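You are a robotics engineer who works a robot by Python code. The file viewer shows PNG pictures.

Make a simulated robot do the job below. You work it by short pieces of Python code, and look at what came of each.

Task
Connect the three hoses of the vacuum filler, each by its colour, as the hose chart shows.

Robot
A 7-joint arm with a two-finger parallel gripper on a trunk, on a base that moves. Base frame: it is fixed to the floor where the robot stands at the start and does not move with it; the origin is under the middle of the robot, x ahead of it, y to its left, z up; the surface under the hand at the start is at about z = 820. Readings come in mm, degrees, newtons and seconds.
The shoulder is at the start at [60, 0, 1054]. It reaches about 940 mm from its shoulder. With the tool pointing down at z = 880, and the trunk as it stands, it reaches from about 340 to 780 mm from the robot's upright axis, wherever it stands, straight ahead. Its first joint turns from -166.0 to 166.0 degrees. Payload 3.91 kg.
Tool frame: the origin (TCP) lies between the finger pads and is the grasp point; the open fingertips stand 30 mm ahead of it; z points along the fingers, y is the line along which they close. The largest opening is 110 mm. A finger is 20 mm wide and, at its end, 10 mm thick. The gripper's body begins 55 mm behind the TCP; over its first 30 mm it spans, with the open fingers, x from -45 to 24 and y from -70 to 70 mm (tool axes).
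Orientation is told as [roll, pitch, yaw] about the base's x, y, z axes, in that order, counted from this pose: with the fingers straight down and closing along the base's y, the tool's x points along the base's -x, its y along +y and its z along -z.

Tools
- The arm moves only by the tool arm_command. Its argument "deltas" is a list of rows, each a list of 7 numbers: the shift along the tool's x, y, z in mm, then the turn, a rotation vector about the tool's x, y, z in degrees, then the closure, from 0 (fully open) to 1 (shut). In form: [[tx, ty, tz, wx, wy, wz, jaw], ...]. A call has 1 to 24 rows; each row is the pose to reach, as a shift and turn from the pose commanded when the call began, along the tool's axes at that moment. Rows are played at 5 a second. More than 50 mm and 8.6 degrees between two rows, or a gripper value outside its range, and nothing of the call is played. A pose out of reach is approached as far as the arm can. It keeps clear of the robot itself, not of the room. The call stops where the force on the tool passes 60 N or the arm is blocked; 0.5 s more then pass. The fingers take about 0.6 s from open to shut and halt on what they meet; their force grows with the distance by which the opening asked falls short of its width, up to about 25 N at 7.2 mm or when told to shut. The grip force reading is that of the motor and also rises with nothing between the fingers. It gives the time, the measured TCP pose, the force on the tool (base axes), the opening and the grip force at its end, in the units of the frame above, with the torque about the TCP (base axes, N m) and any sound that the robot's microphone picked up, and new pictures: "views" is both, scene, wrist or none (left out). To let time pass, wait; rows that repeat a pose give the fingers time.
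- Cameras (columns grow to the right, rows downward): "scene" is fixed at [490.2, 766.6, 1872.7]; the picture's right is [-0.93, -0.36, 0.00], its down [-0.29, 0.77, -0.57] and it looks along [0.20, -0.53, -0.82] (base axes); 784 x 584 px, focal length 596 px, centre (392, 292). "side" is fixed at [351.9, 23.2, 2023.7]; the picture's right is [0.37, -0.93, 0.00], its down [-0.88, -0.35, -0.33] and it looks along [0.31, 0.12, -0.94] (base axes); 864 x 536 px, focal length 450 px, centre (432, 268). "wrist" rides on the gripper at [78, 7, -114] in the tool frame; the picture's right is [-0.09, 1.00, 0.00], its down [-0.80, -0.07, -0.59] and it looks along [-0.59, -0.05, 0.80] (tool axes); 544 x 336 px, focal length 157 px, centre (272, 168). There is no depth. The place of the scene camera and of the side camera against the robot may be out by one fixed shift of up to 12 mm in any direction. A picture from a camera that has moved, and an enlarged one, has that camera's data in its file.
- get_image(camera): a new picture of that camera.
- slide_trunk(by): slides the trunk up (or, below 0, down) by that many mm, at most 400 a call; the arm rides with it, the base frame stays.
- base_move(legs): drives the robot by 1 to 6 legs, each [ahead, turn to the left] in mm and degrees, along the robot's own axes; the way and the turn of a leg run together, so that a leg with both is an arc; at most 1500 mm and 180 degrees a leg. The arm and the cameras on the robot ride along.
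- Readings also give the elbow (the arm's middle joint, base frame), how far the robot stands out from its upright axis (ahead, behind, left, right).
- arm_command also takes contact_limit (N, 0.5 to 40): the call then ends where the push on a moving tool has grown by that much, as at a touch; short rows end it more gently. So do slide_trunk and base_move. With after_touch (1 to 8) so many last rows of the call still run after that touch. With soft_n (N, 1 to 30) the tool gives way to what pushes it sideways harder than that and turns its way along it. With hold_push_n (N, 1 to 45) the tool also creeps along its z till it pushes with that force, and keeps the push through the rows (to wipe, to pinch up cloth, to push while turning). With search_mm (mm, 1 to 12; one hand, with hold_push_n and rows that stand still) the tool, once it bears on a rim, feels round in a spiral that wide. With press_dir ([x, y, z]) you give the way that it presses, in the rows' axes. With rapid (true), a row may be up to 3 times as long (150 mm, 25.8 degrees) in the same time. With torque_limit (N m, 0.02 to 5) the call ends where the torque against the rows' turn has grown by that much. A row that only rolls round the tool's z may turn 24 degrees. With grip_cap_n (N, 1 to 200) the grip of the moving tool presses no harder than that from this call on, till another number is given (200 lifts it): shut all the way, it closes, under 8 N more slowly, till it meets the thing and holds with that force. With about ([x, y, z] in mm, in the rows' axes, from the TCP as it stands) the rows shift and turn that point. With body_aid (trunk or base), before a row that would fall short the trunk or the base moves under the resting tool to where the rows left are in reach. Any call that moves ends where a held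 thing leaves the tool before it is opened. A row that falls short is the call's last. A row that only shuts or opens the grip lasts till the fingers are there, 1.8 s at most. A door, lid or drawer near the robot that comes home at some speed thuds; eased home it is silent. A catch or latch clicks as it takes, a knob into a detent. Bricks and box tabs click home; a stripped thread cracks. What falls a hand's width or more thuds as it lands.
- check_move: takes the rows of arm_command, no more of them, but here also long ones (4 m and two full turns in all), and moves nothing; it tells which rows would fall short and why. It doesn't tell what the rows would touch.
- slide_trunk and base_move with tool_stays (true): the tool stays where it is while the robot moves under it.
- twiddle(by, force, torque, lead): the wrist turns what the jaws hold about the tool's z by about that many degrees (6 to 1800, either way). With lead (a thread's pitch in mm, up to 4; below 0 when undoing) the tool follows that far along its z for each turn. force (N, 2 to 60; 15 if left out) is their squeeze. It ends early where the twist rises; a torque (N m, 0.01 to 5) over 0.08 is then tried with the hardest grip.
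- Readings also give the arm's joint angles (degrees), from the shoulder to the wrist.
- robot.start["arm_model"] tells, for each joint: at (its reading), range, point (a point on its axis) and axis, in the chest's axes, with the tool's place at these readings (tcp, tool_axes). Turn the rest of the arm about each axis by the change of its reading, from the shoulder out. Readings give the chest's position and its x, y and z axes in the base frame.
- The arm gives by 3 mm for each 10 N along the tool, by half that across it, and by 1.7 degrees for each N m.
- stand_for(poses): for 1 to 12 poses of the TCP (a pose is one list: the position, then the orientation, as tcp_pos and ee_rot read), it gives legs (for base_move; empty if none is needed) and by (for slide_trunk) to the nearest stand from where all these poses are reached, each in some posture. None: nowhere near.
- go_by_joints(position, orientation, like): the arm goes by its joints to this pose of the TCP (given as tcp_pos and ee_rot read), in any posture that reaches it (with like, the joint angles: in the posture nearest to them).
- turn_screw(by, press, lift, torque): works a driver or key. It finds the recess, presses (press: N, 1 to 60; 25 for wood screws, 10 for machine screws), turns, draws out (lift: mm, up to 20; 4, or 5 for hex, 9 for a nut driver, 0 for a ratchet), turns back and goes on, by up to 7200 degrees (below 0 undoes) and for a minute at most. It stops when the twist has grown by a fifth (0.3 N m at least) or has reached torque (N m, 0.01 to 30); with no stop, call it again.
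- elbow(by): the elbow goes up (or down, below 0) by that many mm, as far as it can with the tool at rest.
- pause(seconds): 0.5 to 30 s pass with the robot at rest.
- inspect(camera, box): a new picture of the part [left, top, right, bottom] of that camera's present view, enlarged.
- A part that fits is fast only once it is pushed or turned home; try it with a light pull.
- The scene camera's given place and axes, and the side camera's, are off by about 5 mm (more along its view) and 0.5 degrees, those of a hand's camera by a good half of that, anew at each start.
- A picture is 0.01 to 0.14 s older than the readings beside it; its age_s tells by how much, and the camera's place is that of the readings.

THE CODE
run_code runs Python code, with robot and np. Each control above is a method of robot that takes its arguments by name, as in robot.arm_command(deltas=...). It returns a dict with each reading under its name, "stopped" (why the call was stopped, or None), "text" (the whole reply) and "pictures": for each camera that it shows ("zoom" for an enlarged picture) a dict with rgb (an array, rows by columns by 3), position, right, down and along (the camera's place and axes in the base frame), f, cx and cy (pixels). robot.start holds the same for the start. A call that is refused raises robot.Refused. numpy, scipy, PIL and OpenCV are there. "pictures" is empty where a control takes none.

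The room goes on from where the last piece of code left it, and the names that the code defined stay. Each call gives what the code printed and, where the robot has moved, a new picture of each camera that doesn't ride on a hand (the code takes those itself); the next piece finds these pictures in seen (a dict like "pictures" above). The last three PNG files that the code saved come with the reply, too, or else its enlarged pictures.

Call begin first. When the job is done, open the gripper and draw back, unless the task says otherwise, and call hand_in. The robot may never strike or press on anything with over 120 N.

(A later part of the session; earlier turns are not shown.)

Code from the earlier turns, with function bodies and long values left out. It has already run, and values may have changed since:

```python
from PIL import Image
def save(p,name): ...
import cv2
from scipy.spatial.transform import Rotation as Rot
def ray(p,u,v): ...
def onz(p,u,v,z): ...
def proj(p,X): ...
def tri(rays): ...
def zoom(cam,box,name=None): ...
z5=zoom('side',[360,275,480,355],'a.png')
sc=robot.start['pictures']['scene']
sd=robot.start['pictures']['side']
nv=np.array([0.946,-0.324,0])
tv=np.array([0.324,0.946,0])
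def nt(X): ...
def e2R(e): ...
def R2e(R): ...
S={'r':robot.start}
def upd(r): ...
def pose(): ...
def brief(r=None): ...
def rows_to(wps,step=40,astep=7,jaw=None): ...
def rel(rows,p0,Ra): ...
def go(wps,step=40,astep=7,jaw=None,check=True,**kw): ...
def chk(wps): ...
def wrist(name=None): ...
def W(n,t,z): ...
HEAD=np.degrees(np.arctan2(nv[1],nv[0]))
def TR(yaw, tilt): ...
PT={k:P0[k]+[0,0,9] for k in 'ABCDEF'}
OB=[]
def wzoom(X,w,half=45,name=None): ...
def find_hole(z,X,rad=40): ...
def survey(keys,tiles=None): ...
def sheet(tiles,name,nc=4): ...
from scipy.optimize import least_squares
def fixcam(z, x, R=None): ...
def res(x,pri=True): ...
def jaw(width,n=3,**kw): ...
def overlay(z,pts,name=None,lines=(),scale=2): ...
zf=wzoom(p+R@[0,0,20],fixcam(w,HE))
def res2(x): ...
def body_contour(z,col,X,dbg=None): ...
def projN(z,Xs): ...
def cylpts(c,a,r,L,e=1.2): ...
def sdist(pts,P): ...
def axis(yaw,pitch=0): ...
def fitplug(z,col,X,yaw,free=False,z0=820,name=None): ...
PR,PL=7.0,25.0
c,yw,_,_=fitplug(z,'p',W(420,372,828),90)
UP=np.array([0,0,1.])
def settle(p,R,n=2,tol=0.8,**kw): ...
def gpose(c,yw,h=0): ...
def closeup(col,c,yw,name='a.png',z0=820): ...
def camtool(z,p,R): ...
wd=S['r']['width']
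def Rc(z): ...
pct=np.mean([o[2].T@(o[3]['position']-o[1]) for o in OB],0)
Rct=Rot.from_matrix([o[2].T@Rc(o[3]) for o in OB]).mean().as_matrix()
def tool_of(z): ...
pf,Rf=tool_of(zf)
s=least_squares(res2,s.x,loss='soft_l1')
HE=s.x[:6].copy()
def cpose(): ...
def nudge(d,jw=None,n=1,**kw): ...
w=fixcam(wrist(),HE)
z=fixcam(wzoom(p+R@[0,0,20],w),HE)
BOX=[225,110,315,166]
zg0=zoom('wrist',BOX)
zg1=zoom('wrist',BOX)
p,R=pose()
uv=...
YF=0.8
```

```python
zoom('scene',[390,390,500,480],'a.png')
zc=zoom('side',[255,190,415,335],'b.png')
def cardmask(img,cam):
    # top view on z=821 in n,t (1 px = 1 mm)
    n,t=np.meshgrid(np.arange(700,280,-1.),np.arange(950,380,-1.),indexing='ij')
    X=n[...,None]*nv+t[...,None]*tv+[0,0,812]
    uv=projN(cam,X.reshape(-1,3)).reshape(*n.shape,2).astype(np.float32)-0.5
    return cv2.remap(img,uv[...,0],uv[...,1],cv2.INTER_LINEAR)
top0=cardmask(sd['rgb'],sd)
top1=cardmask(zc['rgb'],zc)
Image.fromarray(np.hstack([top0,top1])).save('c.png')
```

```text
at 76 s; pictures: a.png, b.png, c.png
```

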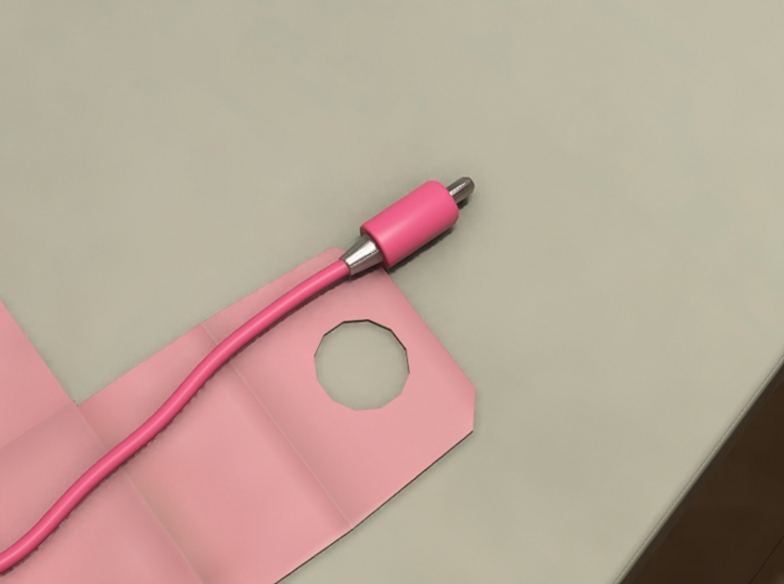

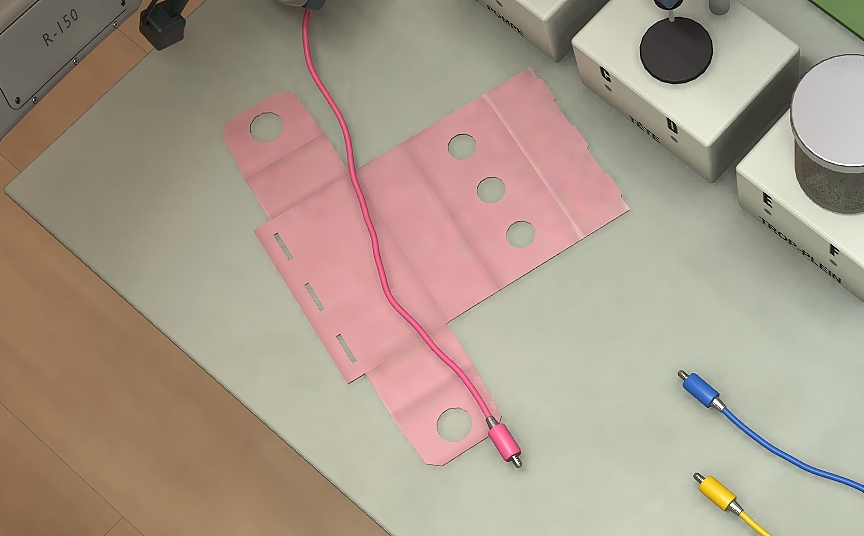

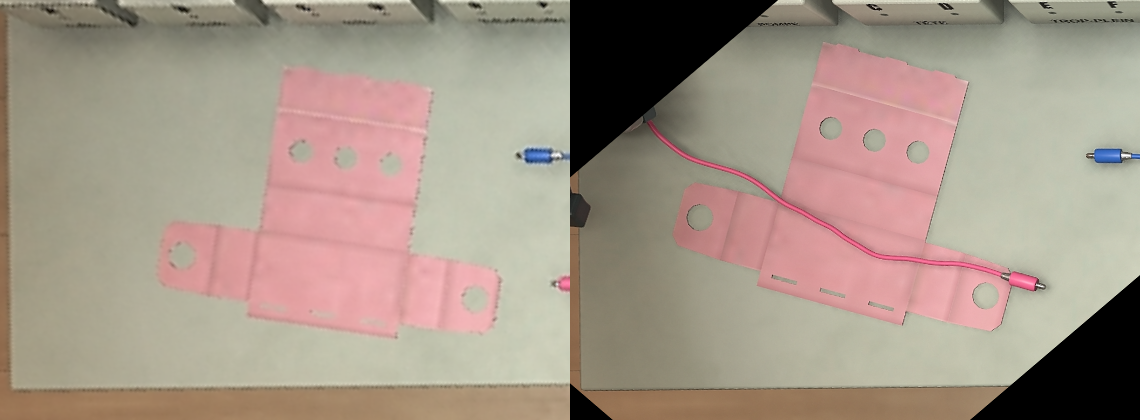

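```python
FN=axis(YF);FT=np.cross(UP,FN)
Rg=TR(0,30)
AXT=Rg.T@axis(0);UPT=Rg.T@UP     # plug axis and 'up' in tool axes
TIP=AXT*38.5+UPT*-23.8
def pinpts(p,R,tip):
    a=R@AXT;return cylpts(p+R@tip-a*5,a,3,10,2.0)
def look(k,name='a.png',tip=None,rad=30):
    tip=TIP if tip is None else tip
    w=wrist();p,R=tool_of(w);wf=fixcam(w,HE,R)
    z=fixcam(zoom('wrist',[225,128,315,184]),HE,R)
    b=find_hole(z,PT[k],rad)
    T_=p+R@tip
    if b is not None:
        o,d=ray(z,b[1],b[2]);H=o+d*((PT[k]-o)@FN)/(d@FN)
    else: H=PT[k];print('hole not seen')
    e=H-T_;print('hole',nt(H),'gap %.1f lat %.1f up %.1f'%(e@FN,e@FT,e[2]),'| by readings',np.array([(PT[k]-T_)@FN,(PT[k]-T_)@FT,(PT[k]-T_)[2]]),R2e(R))
    im=overlay(z,[H,T_,T_+FN*(e@FN)])
    for P in (pinpts(p,R,tip),cylpts(T_-R@AXT*22.5,R@AXT,7,25)):
        cv2.polylines(im,[cv2.convexHull((projN(z,P)*2).astype(np.int32))],True,(0,255,0),1)
    Image.fromarray(im).save(name)
    return np.array([e@FN,e@FT,e[2]])
e=look('A')
uv=proj(sd,PT['A']-FN*20);zoom('side',[*(uv-[72,45]),*(uv+[72,45])],'b.png')
```

```text
hole not seen
hole [672.1 854.4 860.8] gap 21.6 lat 1.6 up -0.5 | by readings [21.6  1.6 -0.5] [  0.1 -30.3 -18.3]
at 76 s; pictures: a.png, b.png
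```

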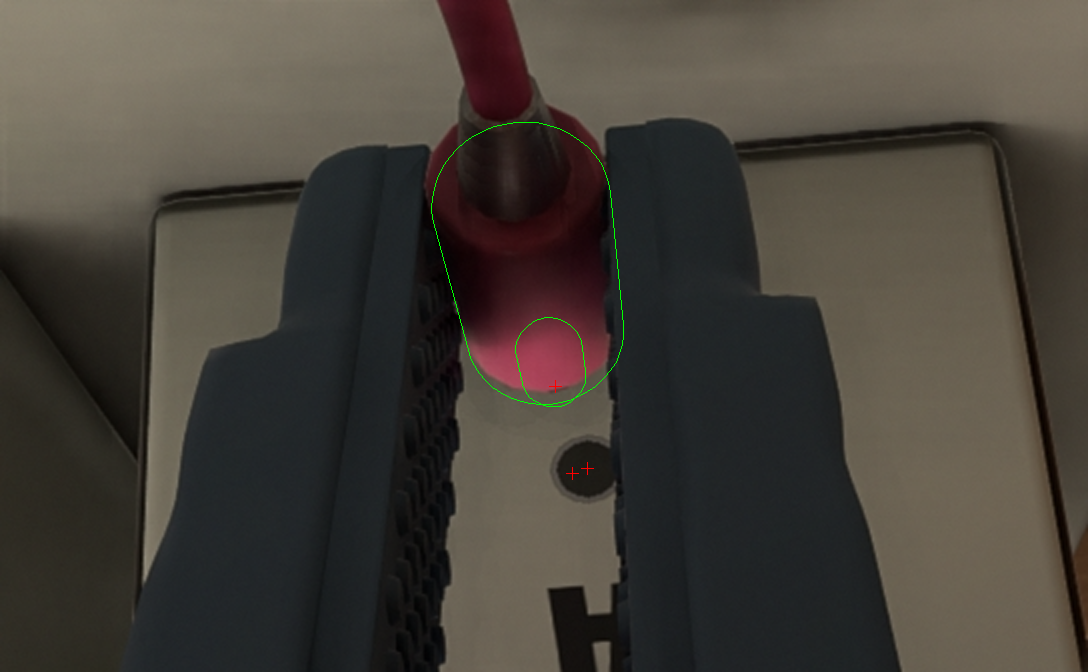

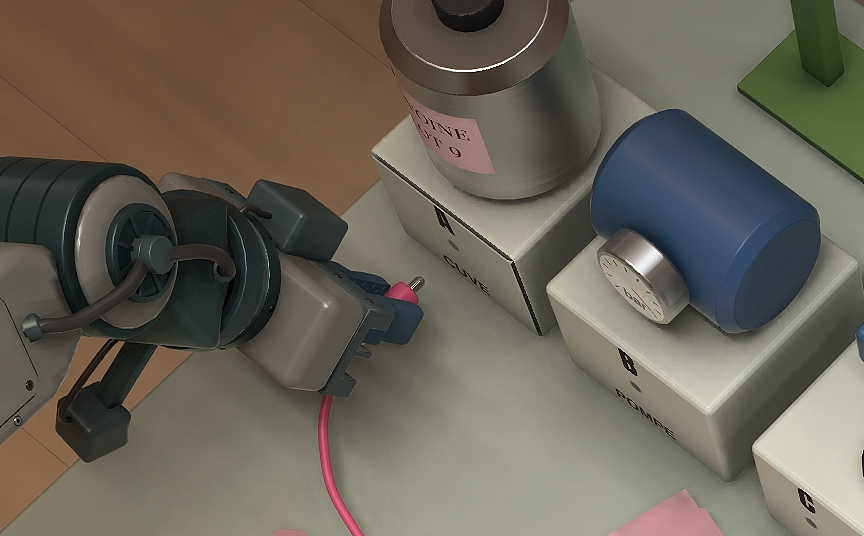

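```python
TIP=AXT*38.5+UPT*-25.1
nudge(FN*12+FT*1.6+UP*0.8,n=2);brief()
e=look('A')
uv=proj(sd,PT['A']-FN*20);zs=zoom('side',[*(uv-[72,45]),*(uv+[72,45])]);overlay(zs,[],'b.png')
print(proj(zs,PT['A']+FN)-proj(zs,PT['A']),proj(zs,PT['A']+FT)-proj(zs,PT['A']),proj(zs,PT['A']+UP)-proj(zs,PT['A']))
```

```text
t 77.1 pos [865.3 605.5 886.4] nt [622.4 853.2 886.4] rot [ -0.1 -30.3 -18.1] F [-0.8  0.5 -1.1] w 13.0 g 25.0 q [-54.1  40.9 -30.7  78.1   6.1  38.9  28.6] stop None
hole [672.1 854.4 861.4] gap 9.3 lat 0.8 up -0.5 | by readings [ 9.3  0.8 -1. ] [ -0.1 -30.2 -18. ]
[ 1.4 -1.3] [-1.4 -1.1] [-0.5 -1.1]
at 77 s; pictures: scene, side, a.png, b.png
```

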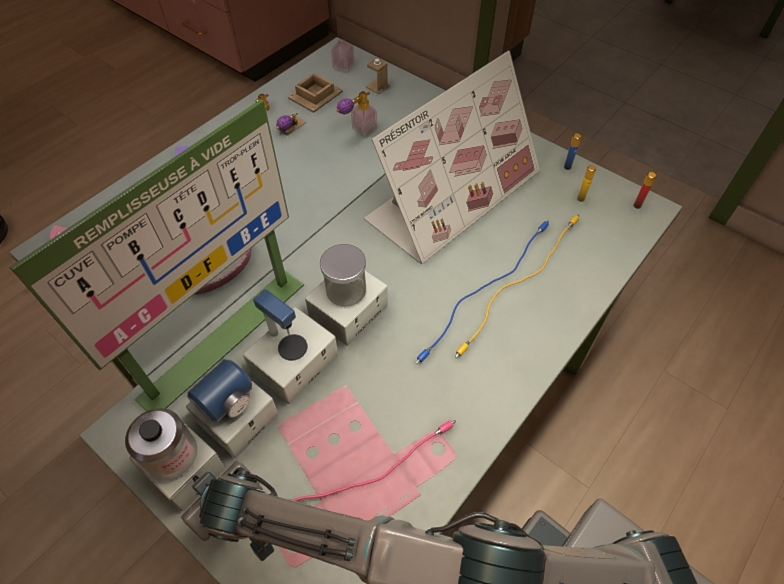

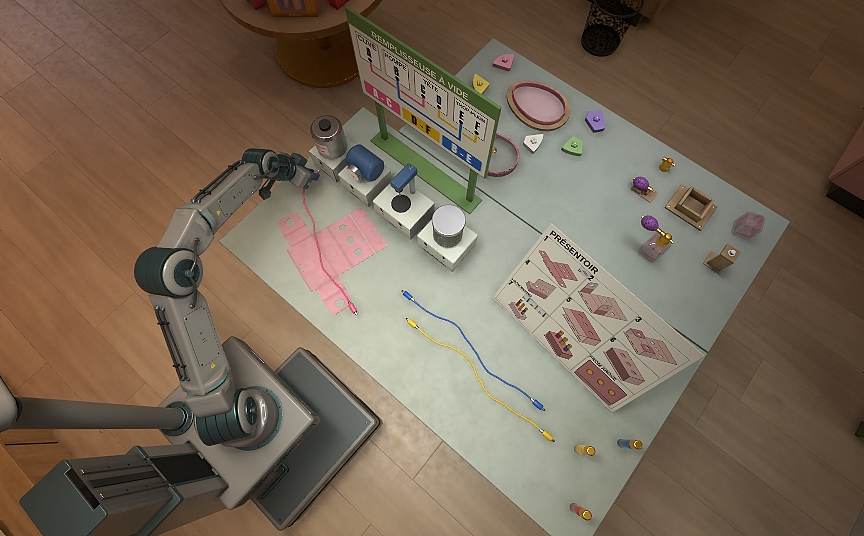

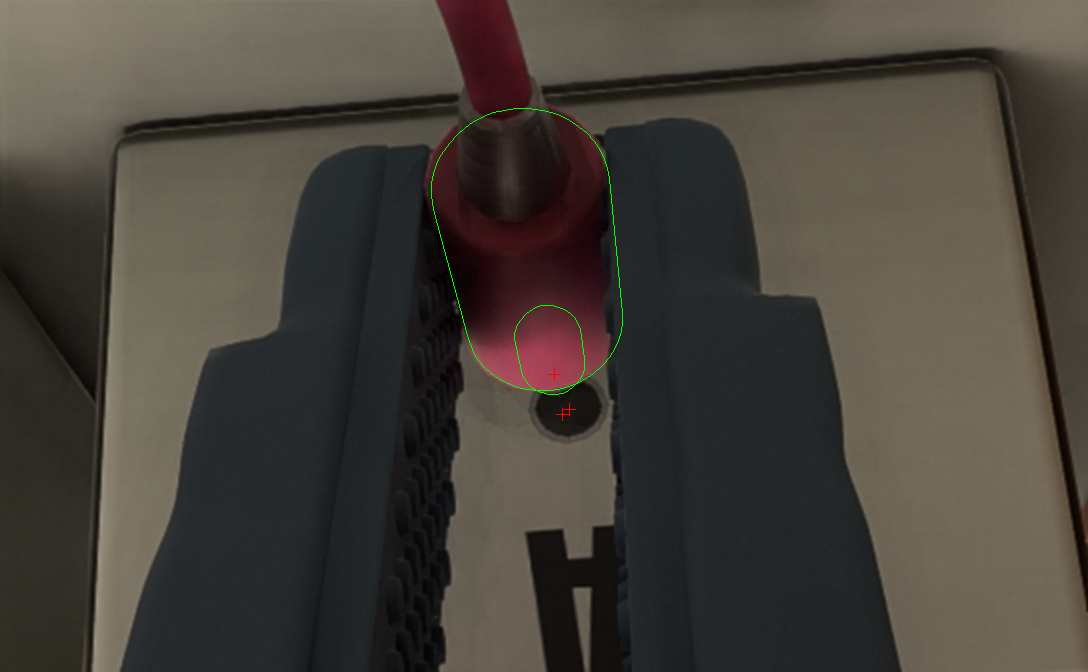

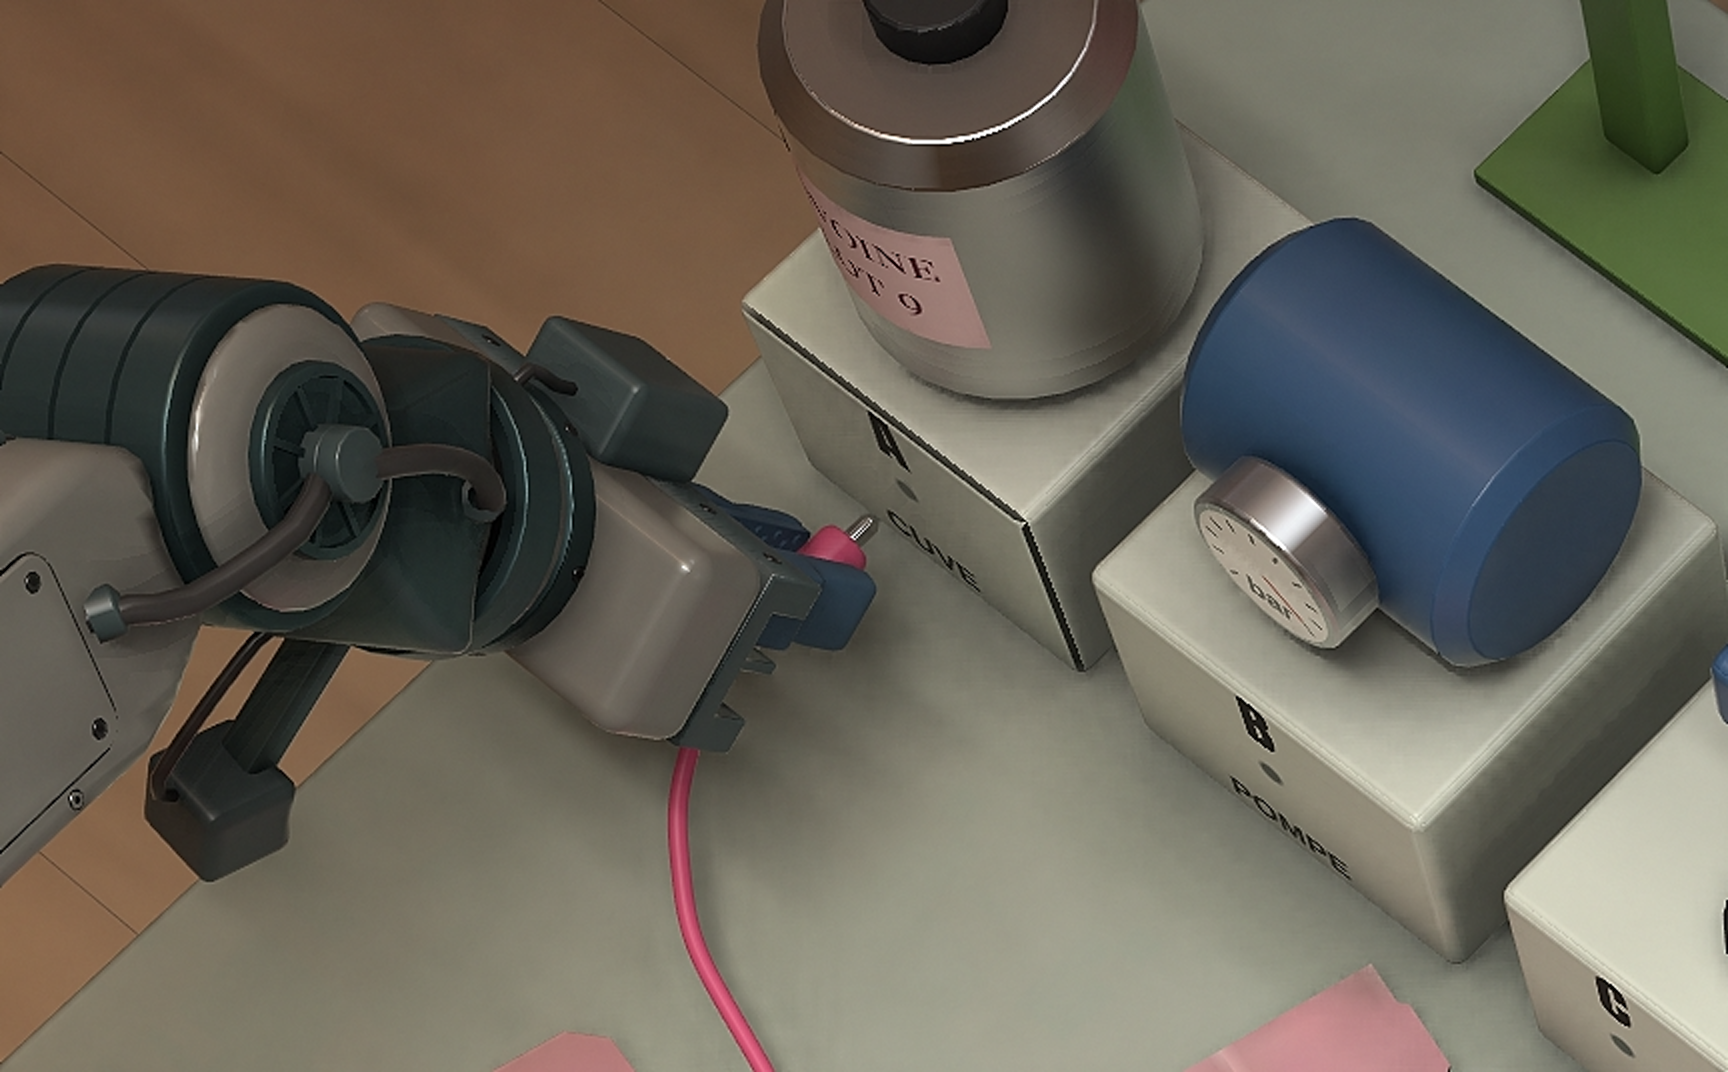

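```python
def status(k):
    r=S['r'];p=(pose()[0]+cpose()[0])/2;T_=p+pose()[1]@TIP;e=T_-PT[k];F=np.array(r['wrist_force'])
    print('depth %.1f lat %.1f up %.1f'%(e@FN,e@FT,e[2]),'F(n,t,z)',np.array([F@FN,F@FT,F[2]]),'w',r['width'],[l for l in r['text'].split('\n') if any(s_ in l.lower() for s_ in('sound','click','heard','stopp','felt','search'))])
nudge(FN*5+FT*0.4-UP*0.3);status('A')
r=nudge(FN*16,n=16,contact_limit=6);status('A');print(r['text'])
uv=proj(sd,PT['A']-FN*20);zs=zoom('side',[*(uv-[72,45]),*(uv+[72,45])],'a.png')
zoom('wrist',[225,128,315,184],'b.png')
```

```text
depth -4.7 lat -0.3 up 0.0 F(n,t,z) [ 0.1 -0.4 -0.2] w 13.0 []
depth 11.2 lat 0.1 up -2.2 F(n,t,z) [-1.6 -1.2 -3.1] w 13.0 []
time: 81.5
tcp_pos: [886.1, 598.9, 884.5]
ee_rot: [-0.2, -30.1, -18.0]
wrist_force: [-1.9, -0.6, -3.1]
wrist_torque: [0.02, 0.11, -0.06]
width: 13.0
grasp_force: 24.9
joint angles: [-52.1, 44.1, -31.1, 72.8, 8.7, 41.2, 26.5]
elbow: [448.6, 618.3, 1151.3]
joints allow a turn about the tool's z of: [170.0, -230.0]
trunk travel left (down, up): [-349.0, 261.0]
robot x, y, heading: [139.8, 504.7, -20.5]
stands out: [692.0, 257.0, 406.0, 258.0]
chest position: [139.0, 501.5, 903.1]
chest axes: [[0.9387, -0.3446, -0.0001], [0.3446, 0.9387, -0.0002], [0.0002, 0.0001, 1.0]]
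at 81 s; pictures: scene, side, a.png, b.png
```

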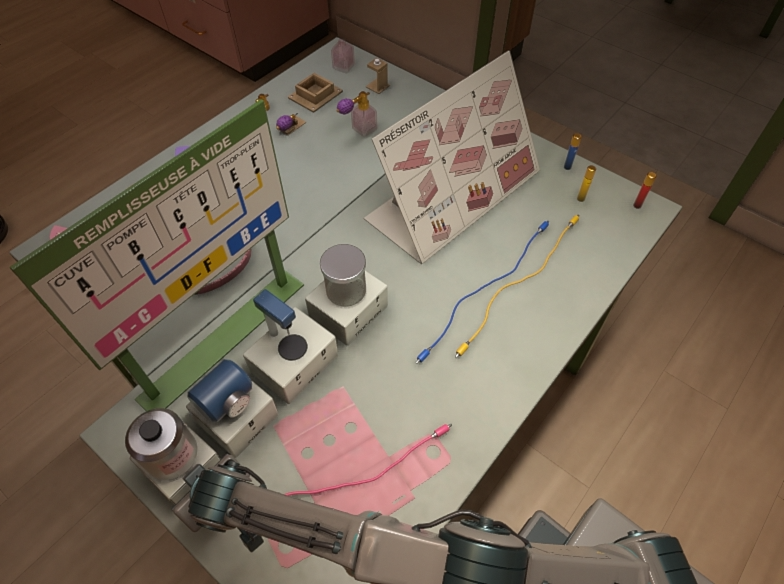

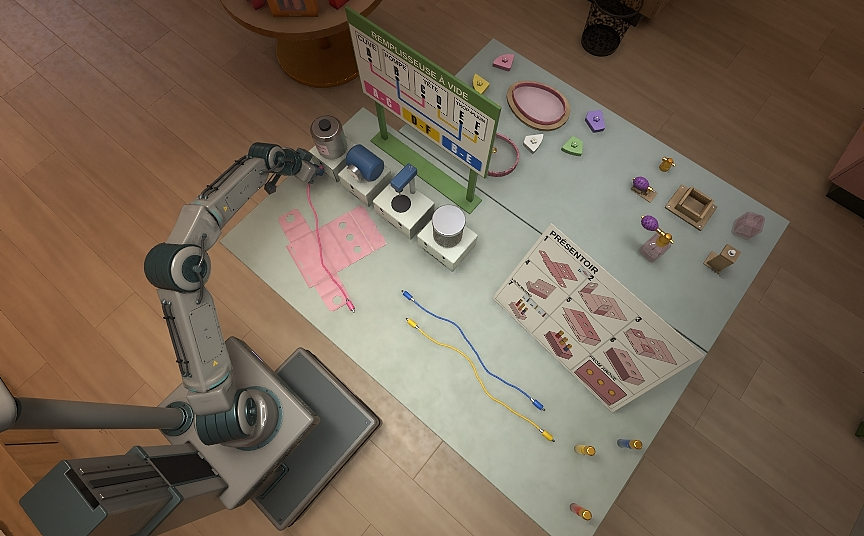

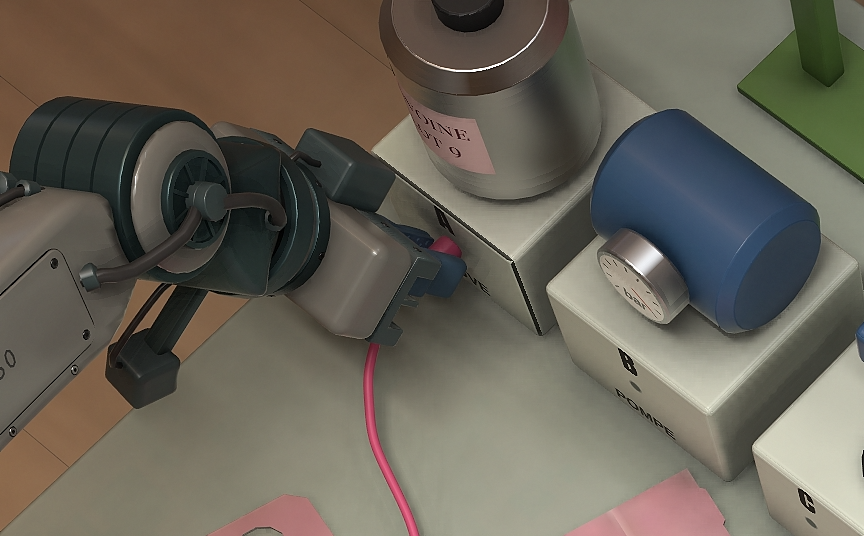

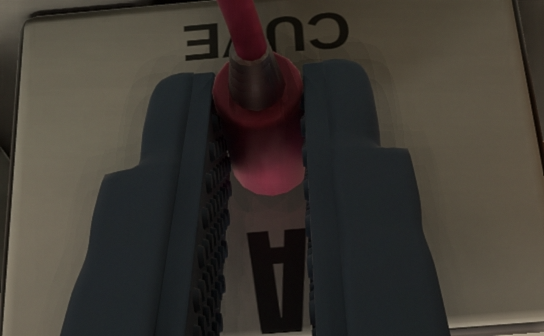

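```python
nudge(-UP*0.5);status('A')
for i in range(5):
    r=nudge(FN*1.0,n=2,contact_limit=10);status('A')
    if r['stopped'] or np.array(r['wrist_force'])@FN<-11:break
uv=proj(sd,PT['A']-FN*20);zs=zoom('side',[*(uv-[72,45]),*(uv+[72,45])],'a.png')
zoom('wrist',[225,128,315,184],'b.png')
```

```text
depth 11.3 lat 0.1 up -2.1 F(n,t,z) [-0.7 -1.8 -2.5] w 13.0 []
depth 11.4 lat 0.1 up -2.1 F(n,t,z) [-0.8 -0.7 -3.8] w 13.0 []
depth 10.9 lat 0.3 up -1.7 F(n,t,z) [-4.4 -2.4 -3.4] w 13.0 ['heard: snap']
depth 11.0 lat -0.2 up -1.4 F(n,t,z) [-6.6 -2.1 -2.3] w 13.0 []
depth 11.1 lat -0.1 up -1.3 F(n,t,z) [-9.3 -3.7 -2. ] w 13.0 []
depth 10.8 lat 0.6 up -1.4 F(n,t,z) [-13.8  -3.4  -2.1] w 13.0 []
at 85 s; pictures: scene, side, a.png, b.png
```

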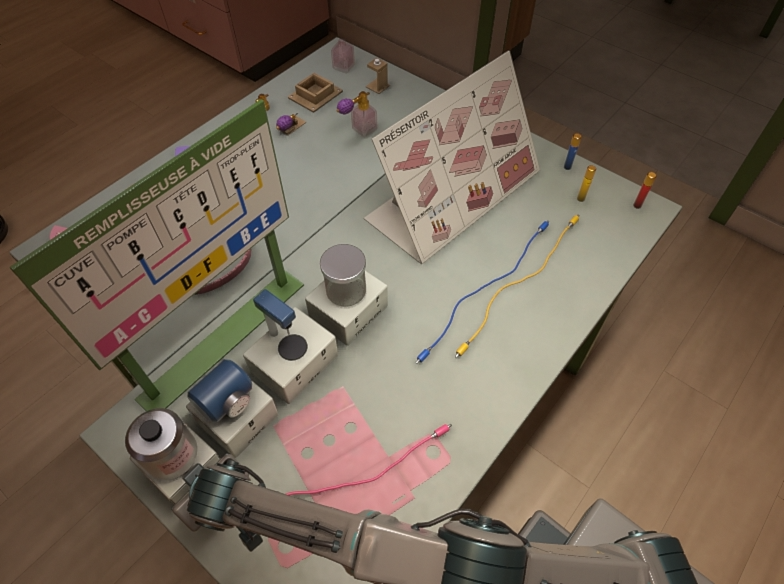

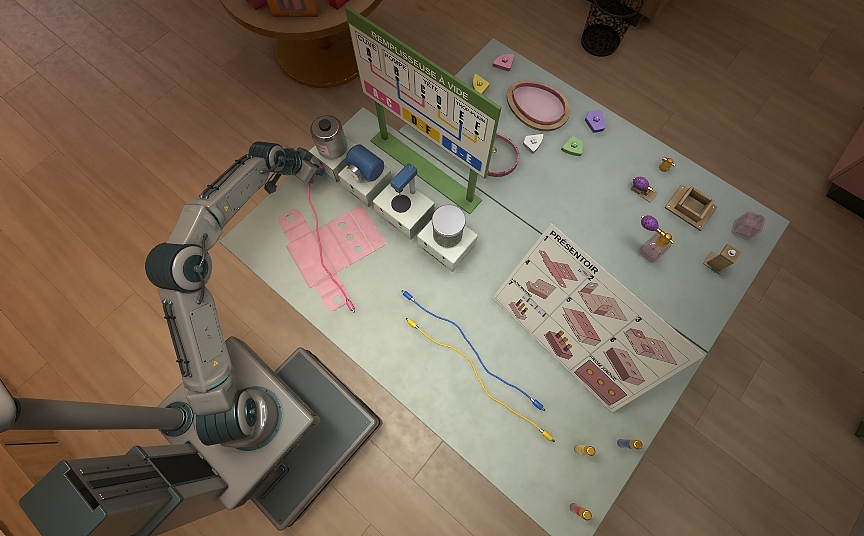

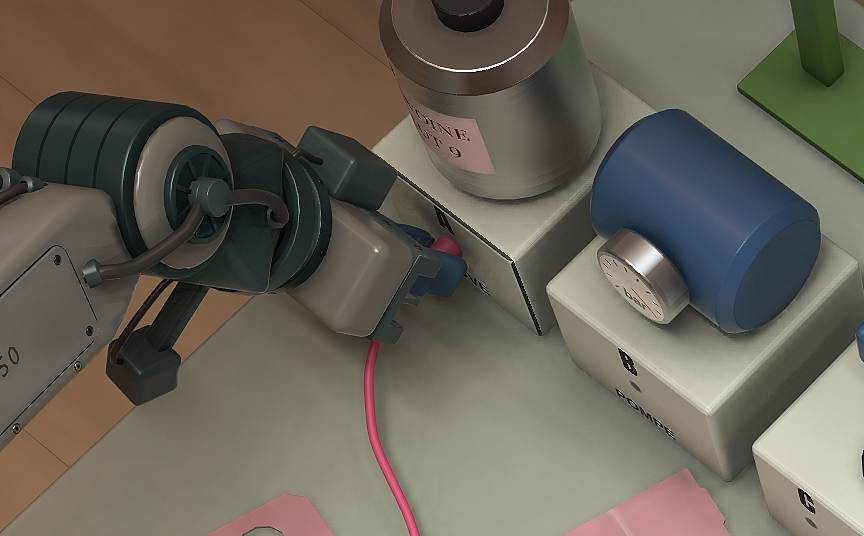

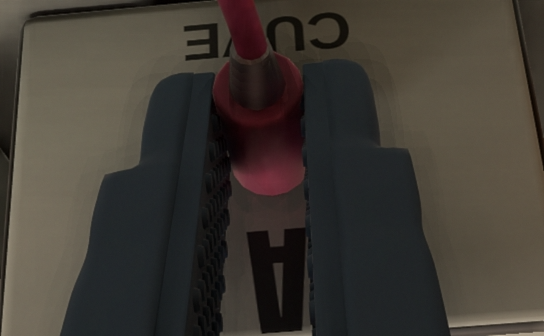

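```python
def pulltest(k,lim=3.5):
    Fn=np.array(S['r']['wrist_force'])@FN
    nudge(FN*max(Fn,-15)/3.8,n=2);status(k)
    tot=0
    for i in range(4):
        nudge(-FN*0.6);tot+=0.6;upd_r=S['r'];status(k)
        if np.array(S['r']['wrist_force'])@FN>lim:break
    Fp=np.array(S['r']['wrist_force'])@FN
    nudge(FN*(tot+0.3));status(k);return Fp
Fp=pulltest('A');print(Fp)
```

```text
depth 10.6 lat -0.0 up -1.5 F(n,t,z) [-3.7 -0.8 -3.3] w 13.0 []
depth 10.6 lat -0.1 up -1.5 F(n,t,z) [-4.  -1.1 -3.5] w 13.0 []
depth 10.6 lat 0.4 up -2.1 F(n,t,z) [-0.7 -1.1 -1. ] w 13.0 []
depth 10.7 lat 0.5 up -2.0 F(n,t,z) [-1.  -0.8 -0.3] w 13.0 []
depth 10.8 lat -0.4 up -2.0 F(n,t,z) [ 1.2  1.5 -2.1] w 13.0 []
depth 10.7 lat 0.1 up -1.5 F(n,t,z) [-6.7 -3.  -1.2] w 13.0 []
1.1789179032180233
at 88 s; pictures: scene, side
```

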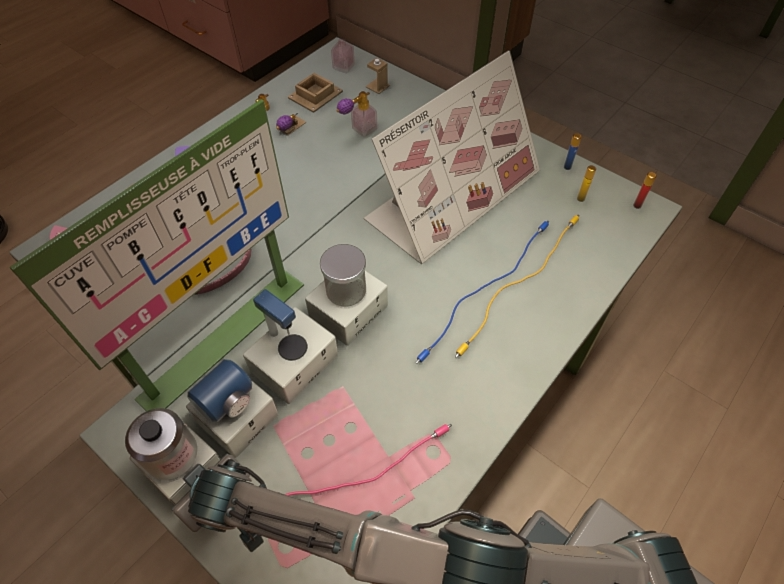

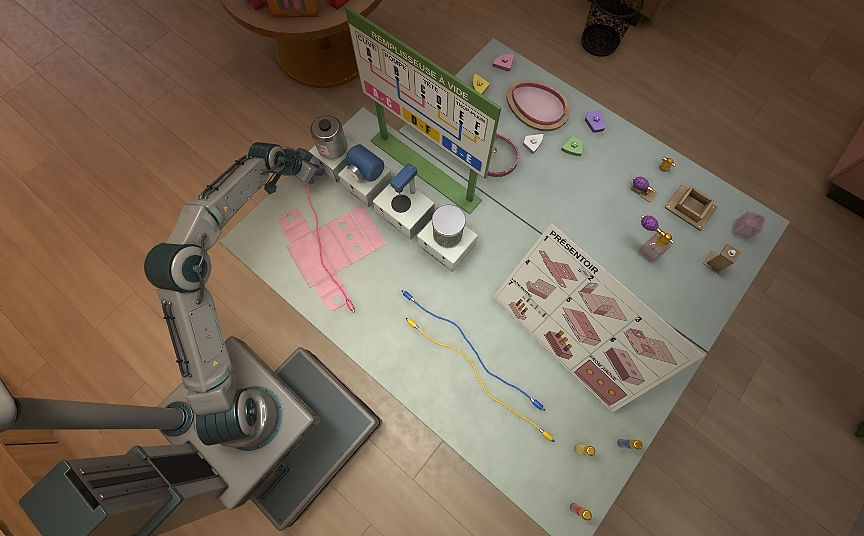

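```python
def Fn():
    upd(robot.pause(seconds=0.5));return np.array(S['r']['wrist_force'])@FN
def pulltest(k,lim=2.5):
    f=Fn();nudge(FN*f/3.0,n=2);f=Fn();tot=0;log=[f]
    while f<lim and tot<4:
        nudge(-FN*0.7);tot+=0.7
        if 'heard' in S['r']['text']:print(S['r']['text'])
        f=Fn();log.append(f)
    status(k);print('pull',np.array(log))
    nudge(FN*(tot+0.3));status(k);return f
Fp=pulltest('A')
def release():
    jaw(34,3);brief();p,R=pose()
    nudge(-R[:,2]*45,n=3)
if Fp>=2.5:
    release();nudge(-FN*20+UP*20,n=2);brief()
    w=fixcam(wrist(),HE);wzoom(PT['A']-FN*12,w,name='a.png')
    uv=proj(sd,PT['A']-FN*20);zs=zoom('side',[*(uv-[72,45]),*(uv+[72,45])],'b.png')
```

```text
depth 10.9 lat -0.1 up -2.1 F(n,t,z) [ 3.4  0.4 -2.5] w 13.0 []
pull [-0.9  3.4]
depth 10.9 lat -0.0 up -2.0 F(n,t,z) [-1.1 -0.9 -2.9] w 13.0 []
t 91.4 pos [886.2 600.7 885.1] nt [643.7 855.4 885.1] rot [ -0.2 -30.1 -18.1] F [ 0.9 -0.9 -0.6] w 33.5 g 0.0 q [-52.3  44.  -31.1  72.9   8.5  41.1  26.8] stop None
t 93.2 pos [846.5 614.3 943. ] nt [601.8 855.4 943. ] rot [ -0.2 -30.1 -18.1] F [-0.5  0.3 -1.7] w 33.5 g 0.2 q [-57.9  35.9 -33.8  77.9   5.   44.7  29.1] stop None
at 93 s; pictures: scene, side, a.png, b.png
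```

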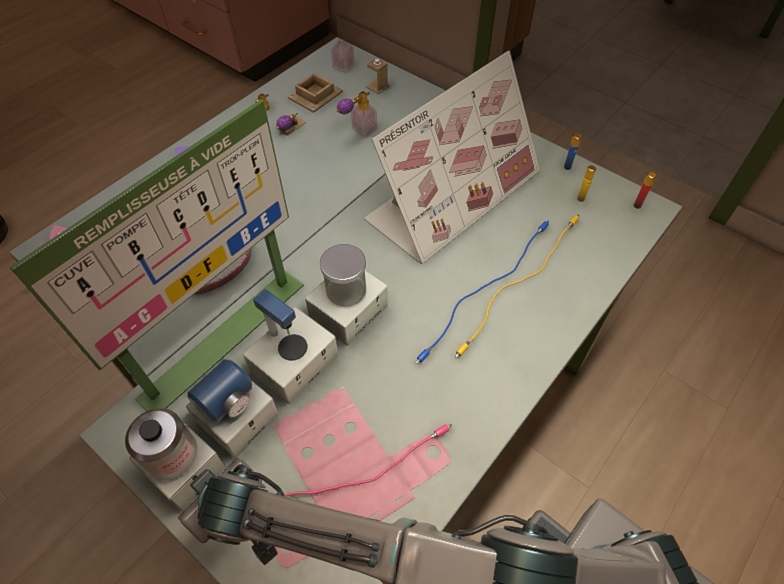

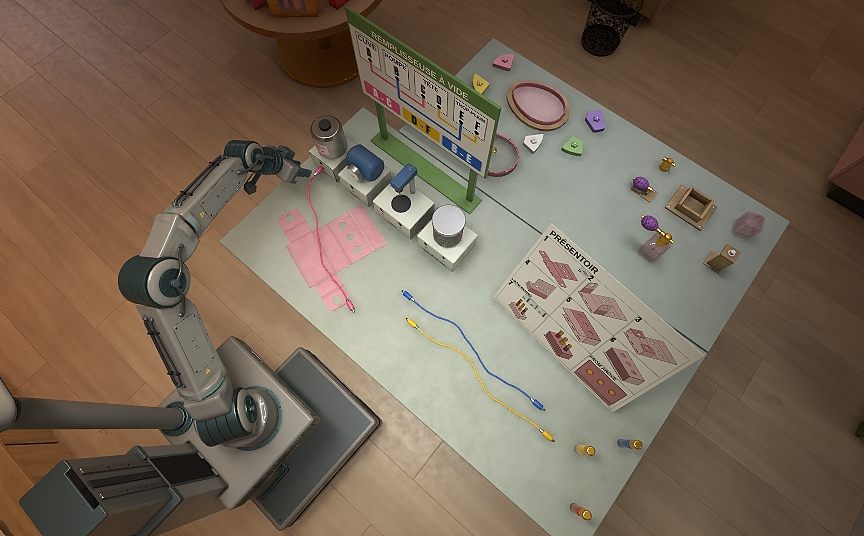

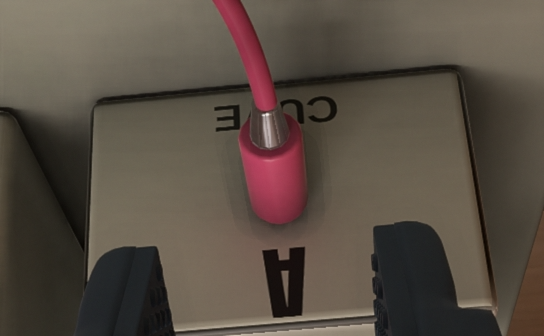

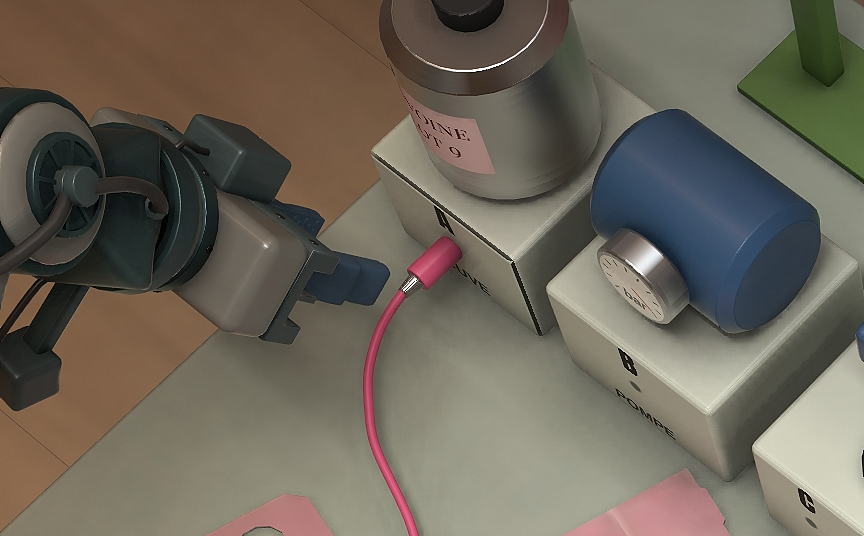

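```python
def guess(uv_tip,uv_back,cam=None):
    cam=cam or sd
    a=onz(cam,*uv_tip,819);b=onz(cam,*uv_back,819);off=nv*3+tv*-2
    d=a-b;yw=np.degrees(np.arctan2(d@tv,d@nv));c=(a+b)/2+off;c[2]=827;return c,yw
def hover(c,yw,via=()):
    pp=c+axis(yw)*48;pp[2]=905
    wps=list(via)+[(pp,TR(yw,5))]
    t_=chk(wps);print(t_)
    if 'every row' not in t_: return
    go(wps,jaw=1-60/110);brief()
print([nt(onz(zs_,*uv,819)) for zs_,uv in((z5,(164,389)),(z5,(247,461)),(z5,(310,104)),(z5,(391,172)))])
c,yw=guess((354,312),(346,299));print(nt(c),yw)
hover(c,-105,via=[(W(500,650,960),TR(-50,15))])
c,yw=closeup('p',c,-105);wrist('b.png')
```

```text
[array([416. , 397.6, 819. ]), array([416.1, 352.7, 819. ]), array([543.5, 432.5, 819. ]), array([543.3, 387.6, 819. ])]
[421.8 510.6 827. ] -106.21790080721684
every row is in reach
t 96.8 pos [537.7 306.1 904. ] nt [409.5 463.8 904. ] rot [   0.1   -4.7 -123.9] F [ 0.2  0.5 -0.2] w 60.0 g 0.2 q [-56.8  14.3 -69.2 118.9  10.4  56.6  86. ] stop None
plug [421.  505.5 827. ] yaw -107.7 r 7.00 L 25.00 rms 1.70
at 97 s; pictures: scene, side, a.png, b.png
```

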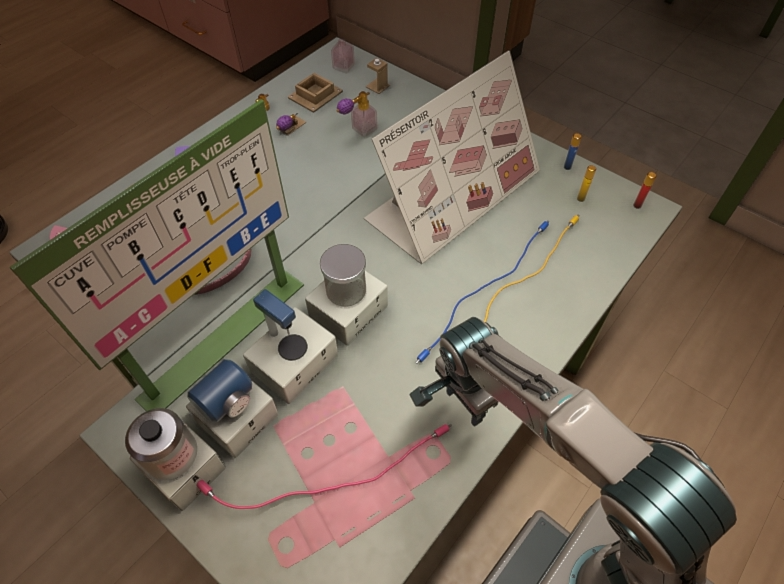

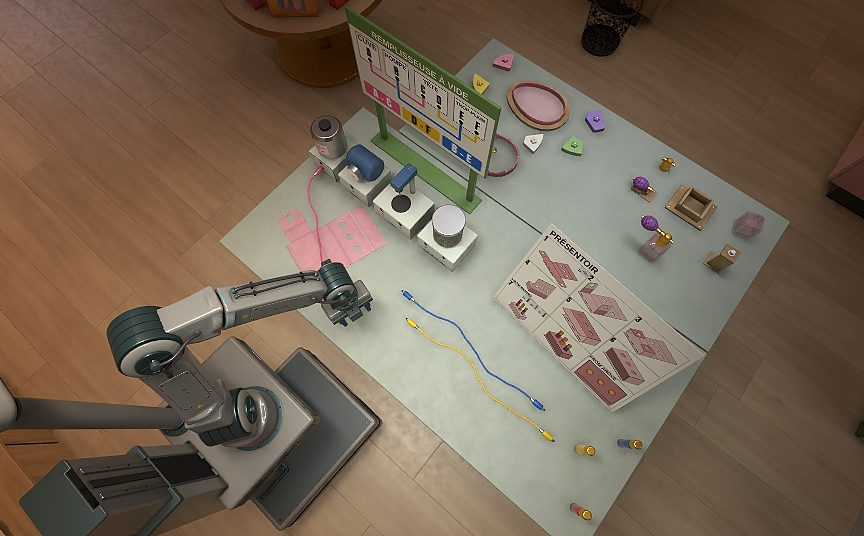

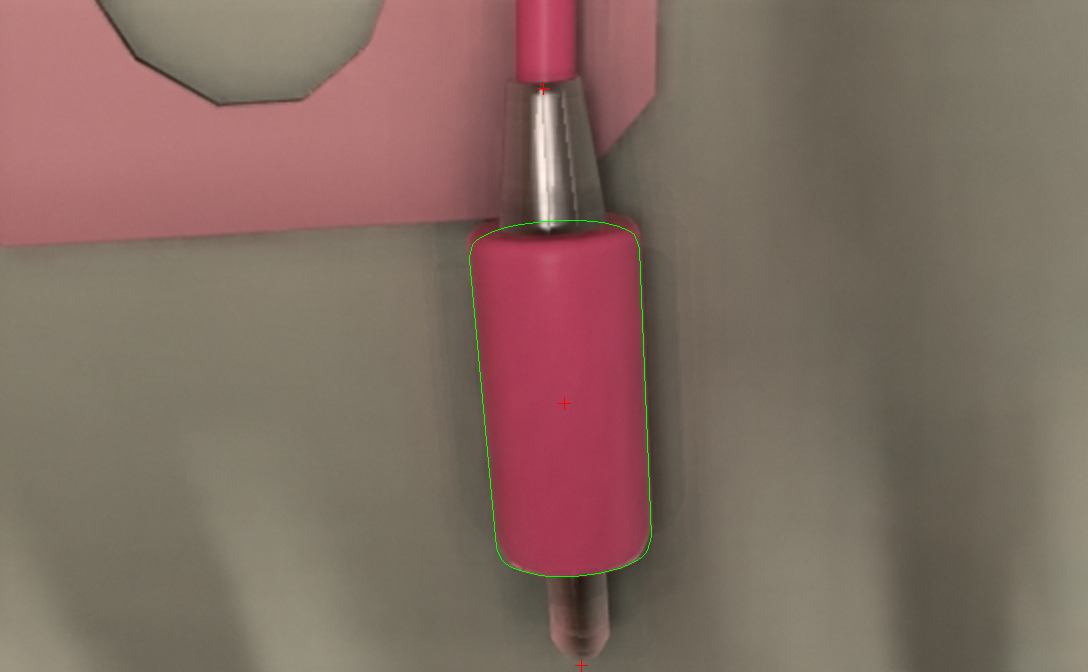

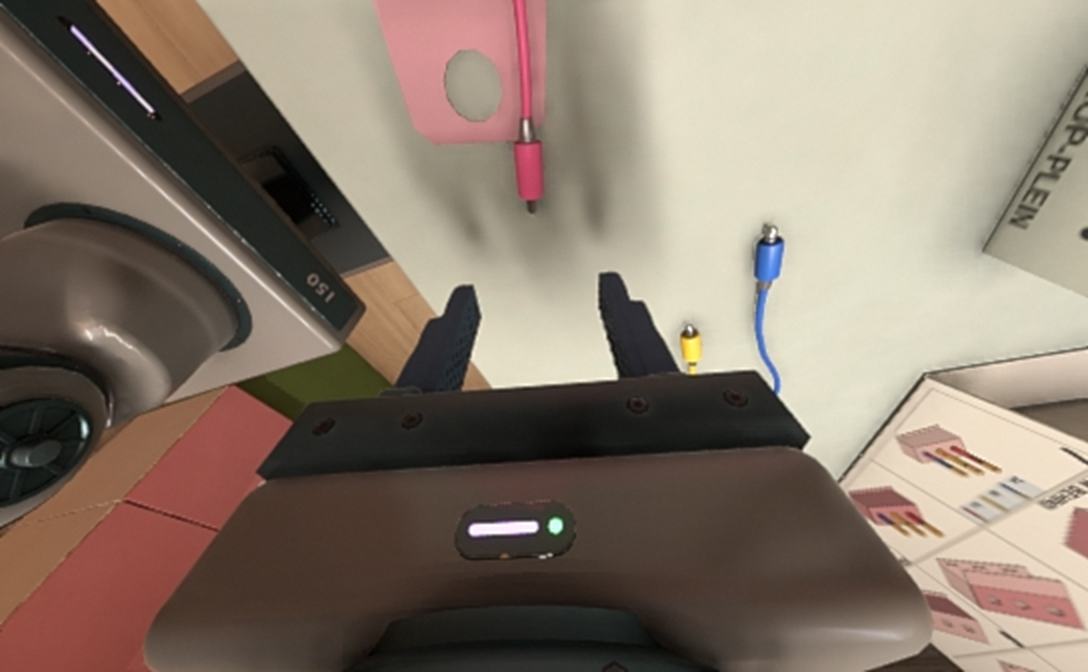

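```python
print(S['r']['elbow'])
def gpose(c,yw,h=0): 
    p=c-axis(yw)*15.5;p[2]=c[2]-PR+31+h;return p,TR(yw,30)
def straddle(col,c,yw,op=36):
    wps=[gpose(c,yw,25),gpose(c,yw,0)];t_=chk(wps)
    if 'every row' not in t_: print(t_);return
    go([gpose(c,yw,25)],jaw=1-op/110);brief()
    tg,R=gpose(c,yw,6);pm=(pose()[0]+cpose()[0])/2
    nudge(tg-pm,n=2)
    c2,yw2=closeup(col,c,yw,'a.png');p,R=cpose()
    lat=(c2-p)@R[:,1];fw=(c-(p+pose()[0])/2)@axis(yw)-15.5
    print('lat %.1f fw %.1f'%(lat,fw),R2e(R)[2]-HEAD)
    nudge(R[:,1]*np.clip(lat,-4,4)+axis(yw)*np.clip(fw,-2,2)*0.7)
    r=nudge(-UP*10,n=8,contact_limit=2);brief()
    nudge(UP*0.8);brief()
    overlay(zoom('wrist',BOX),[],'b.png')
straddle('p',c,yw)
```

```text
[301.5, 517.1, 1267.8]
t 98.0 pos [570.3 352.7 876.6] nt [425.2 518.4 876.6] rot [   0.   -30.2 -126.5] F [-0.3  0.6  0.2] w 35.8 g 0.1 q [-67.3  35.  -69.6 113.7   4.   61.8 103.4] stop None
plug [422.5 509.5 827. ] yaw -107.7 r 7.00 L 25.00 rms 8.82
lat -0.3 fw 0.8 -107.67203911244158
t 100.9 pos [572.  354.3 851.5] nt [426.3 520.5 851.5] rot [  -0.1  -30.2 -126.6] F [ 0.3 -0.7  0.6] w 35.8 g 0.0 q [-65.3  37.2 -66.9 114.9   6.   58.6 103.3] stop stopped in row 7: the force on the tool changed by as much as was asked; the commanded pose now lies on the row's line, as far along as the tool got
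t 101.4 pos [571.3 353.6 852.6] nt [425.9 519.6 852.6] rot [  -0.1  -30.1 -126.6] F [-0.1 -0.6 -0.6] w 35.8 g 0.0 q [-65.5  37.1 -67.1 115.    5.9  58.6 103.3] stop None
at 101 s; pictures: scene, side, a.png, b.png
```

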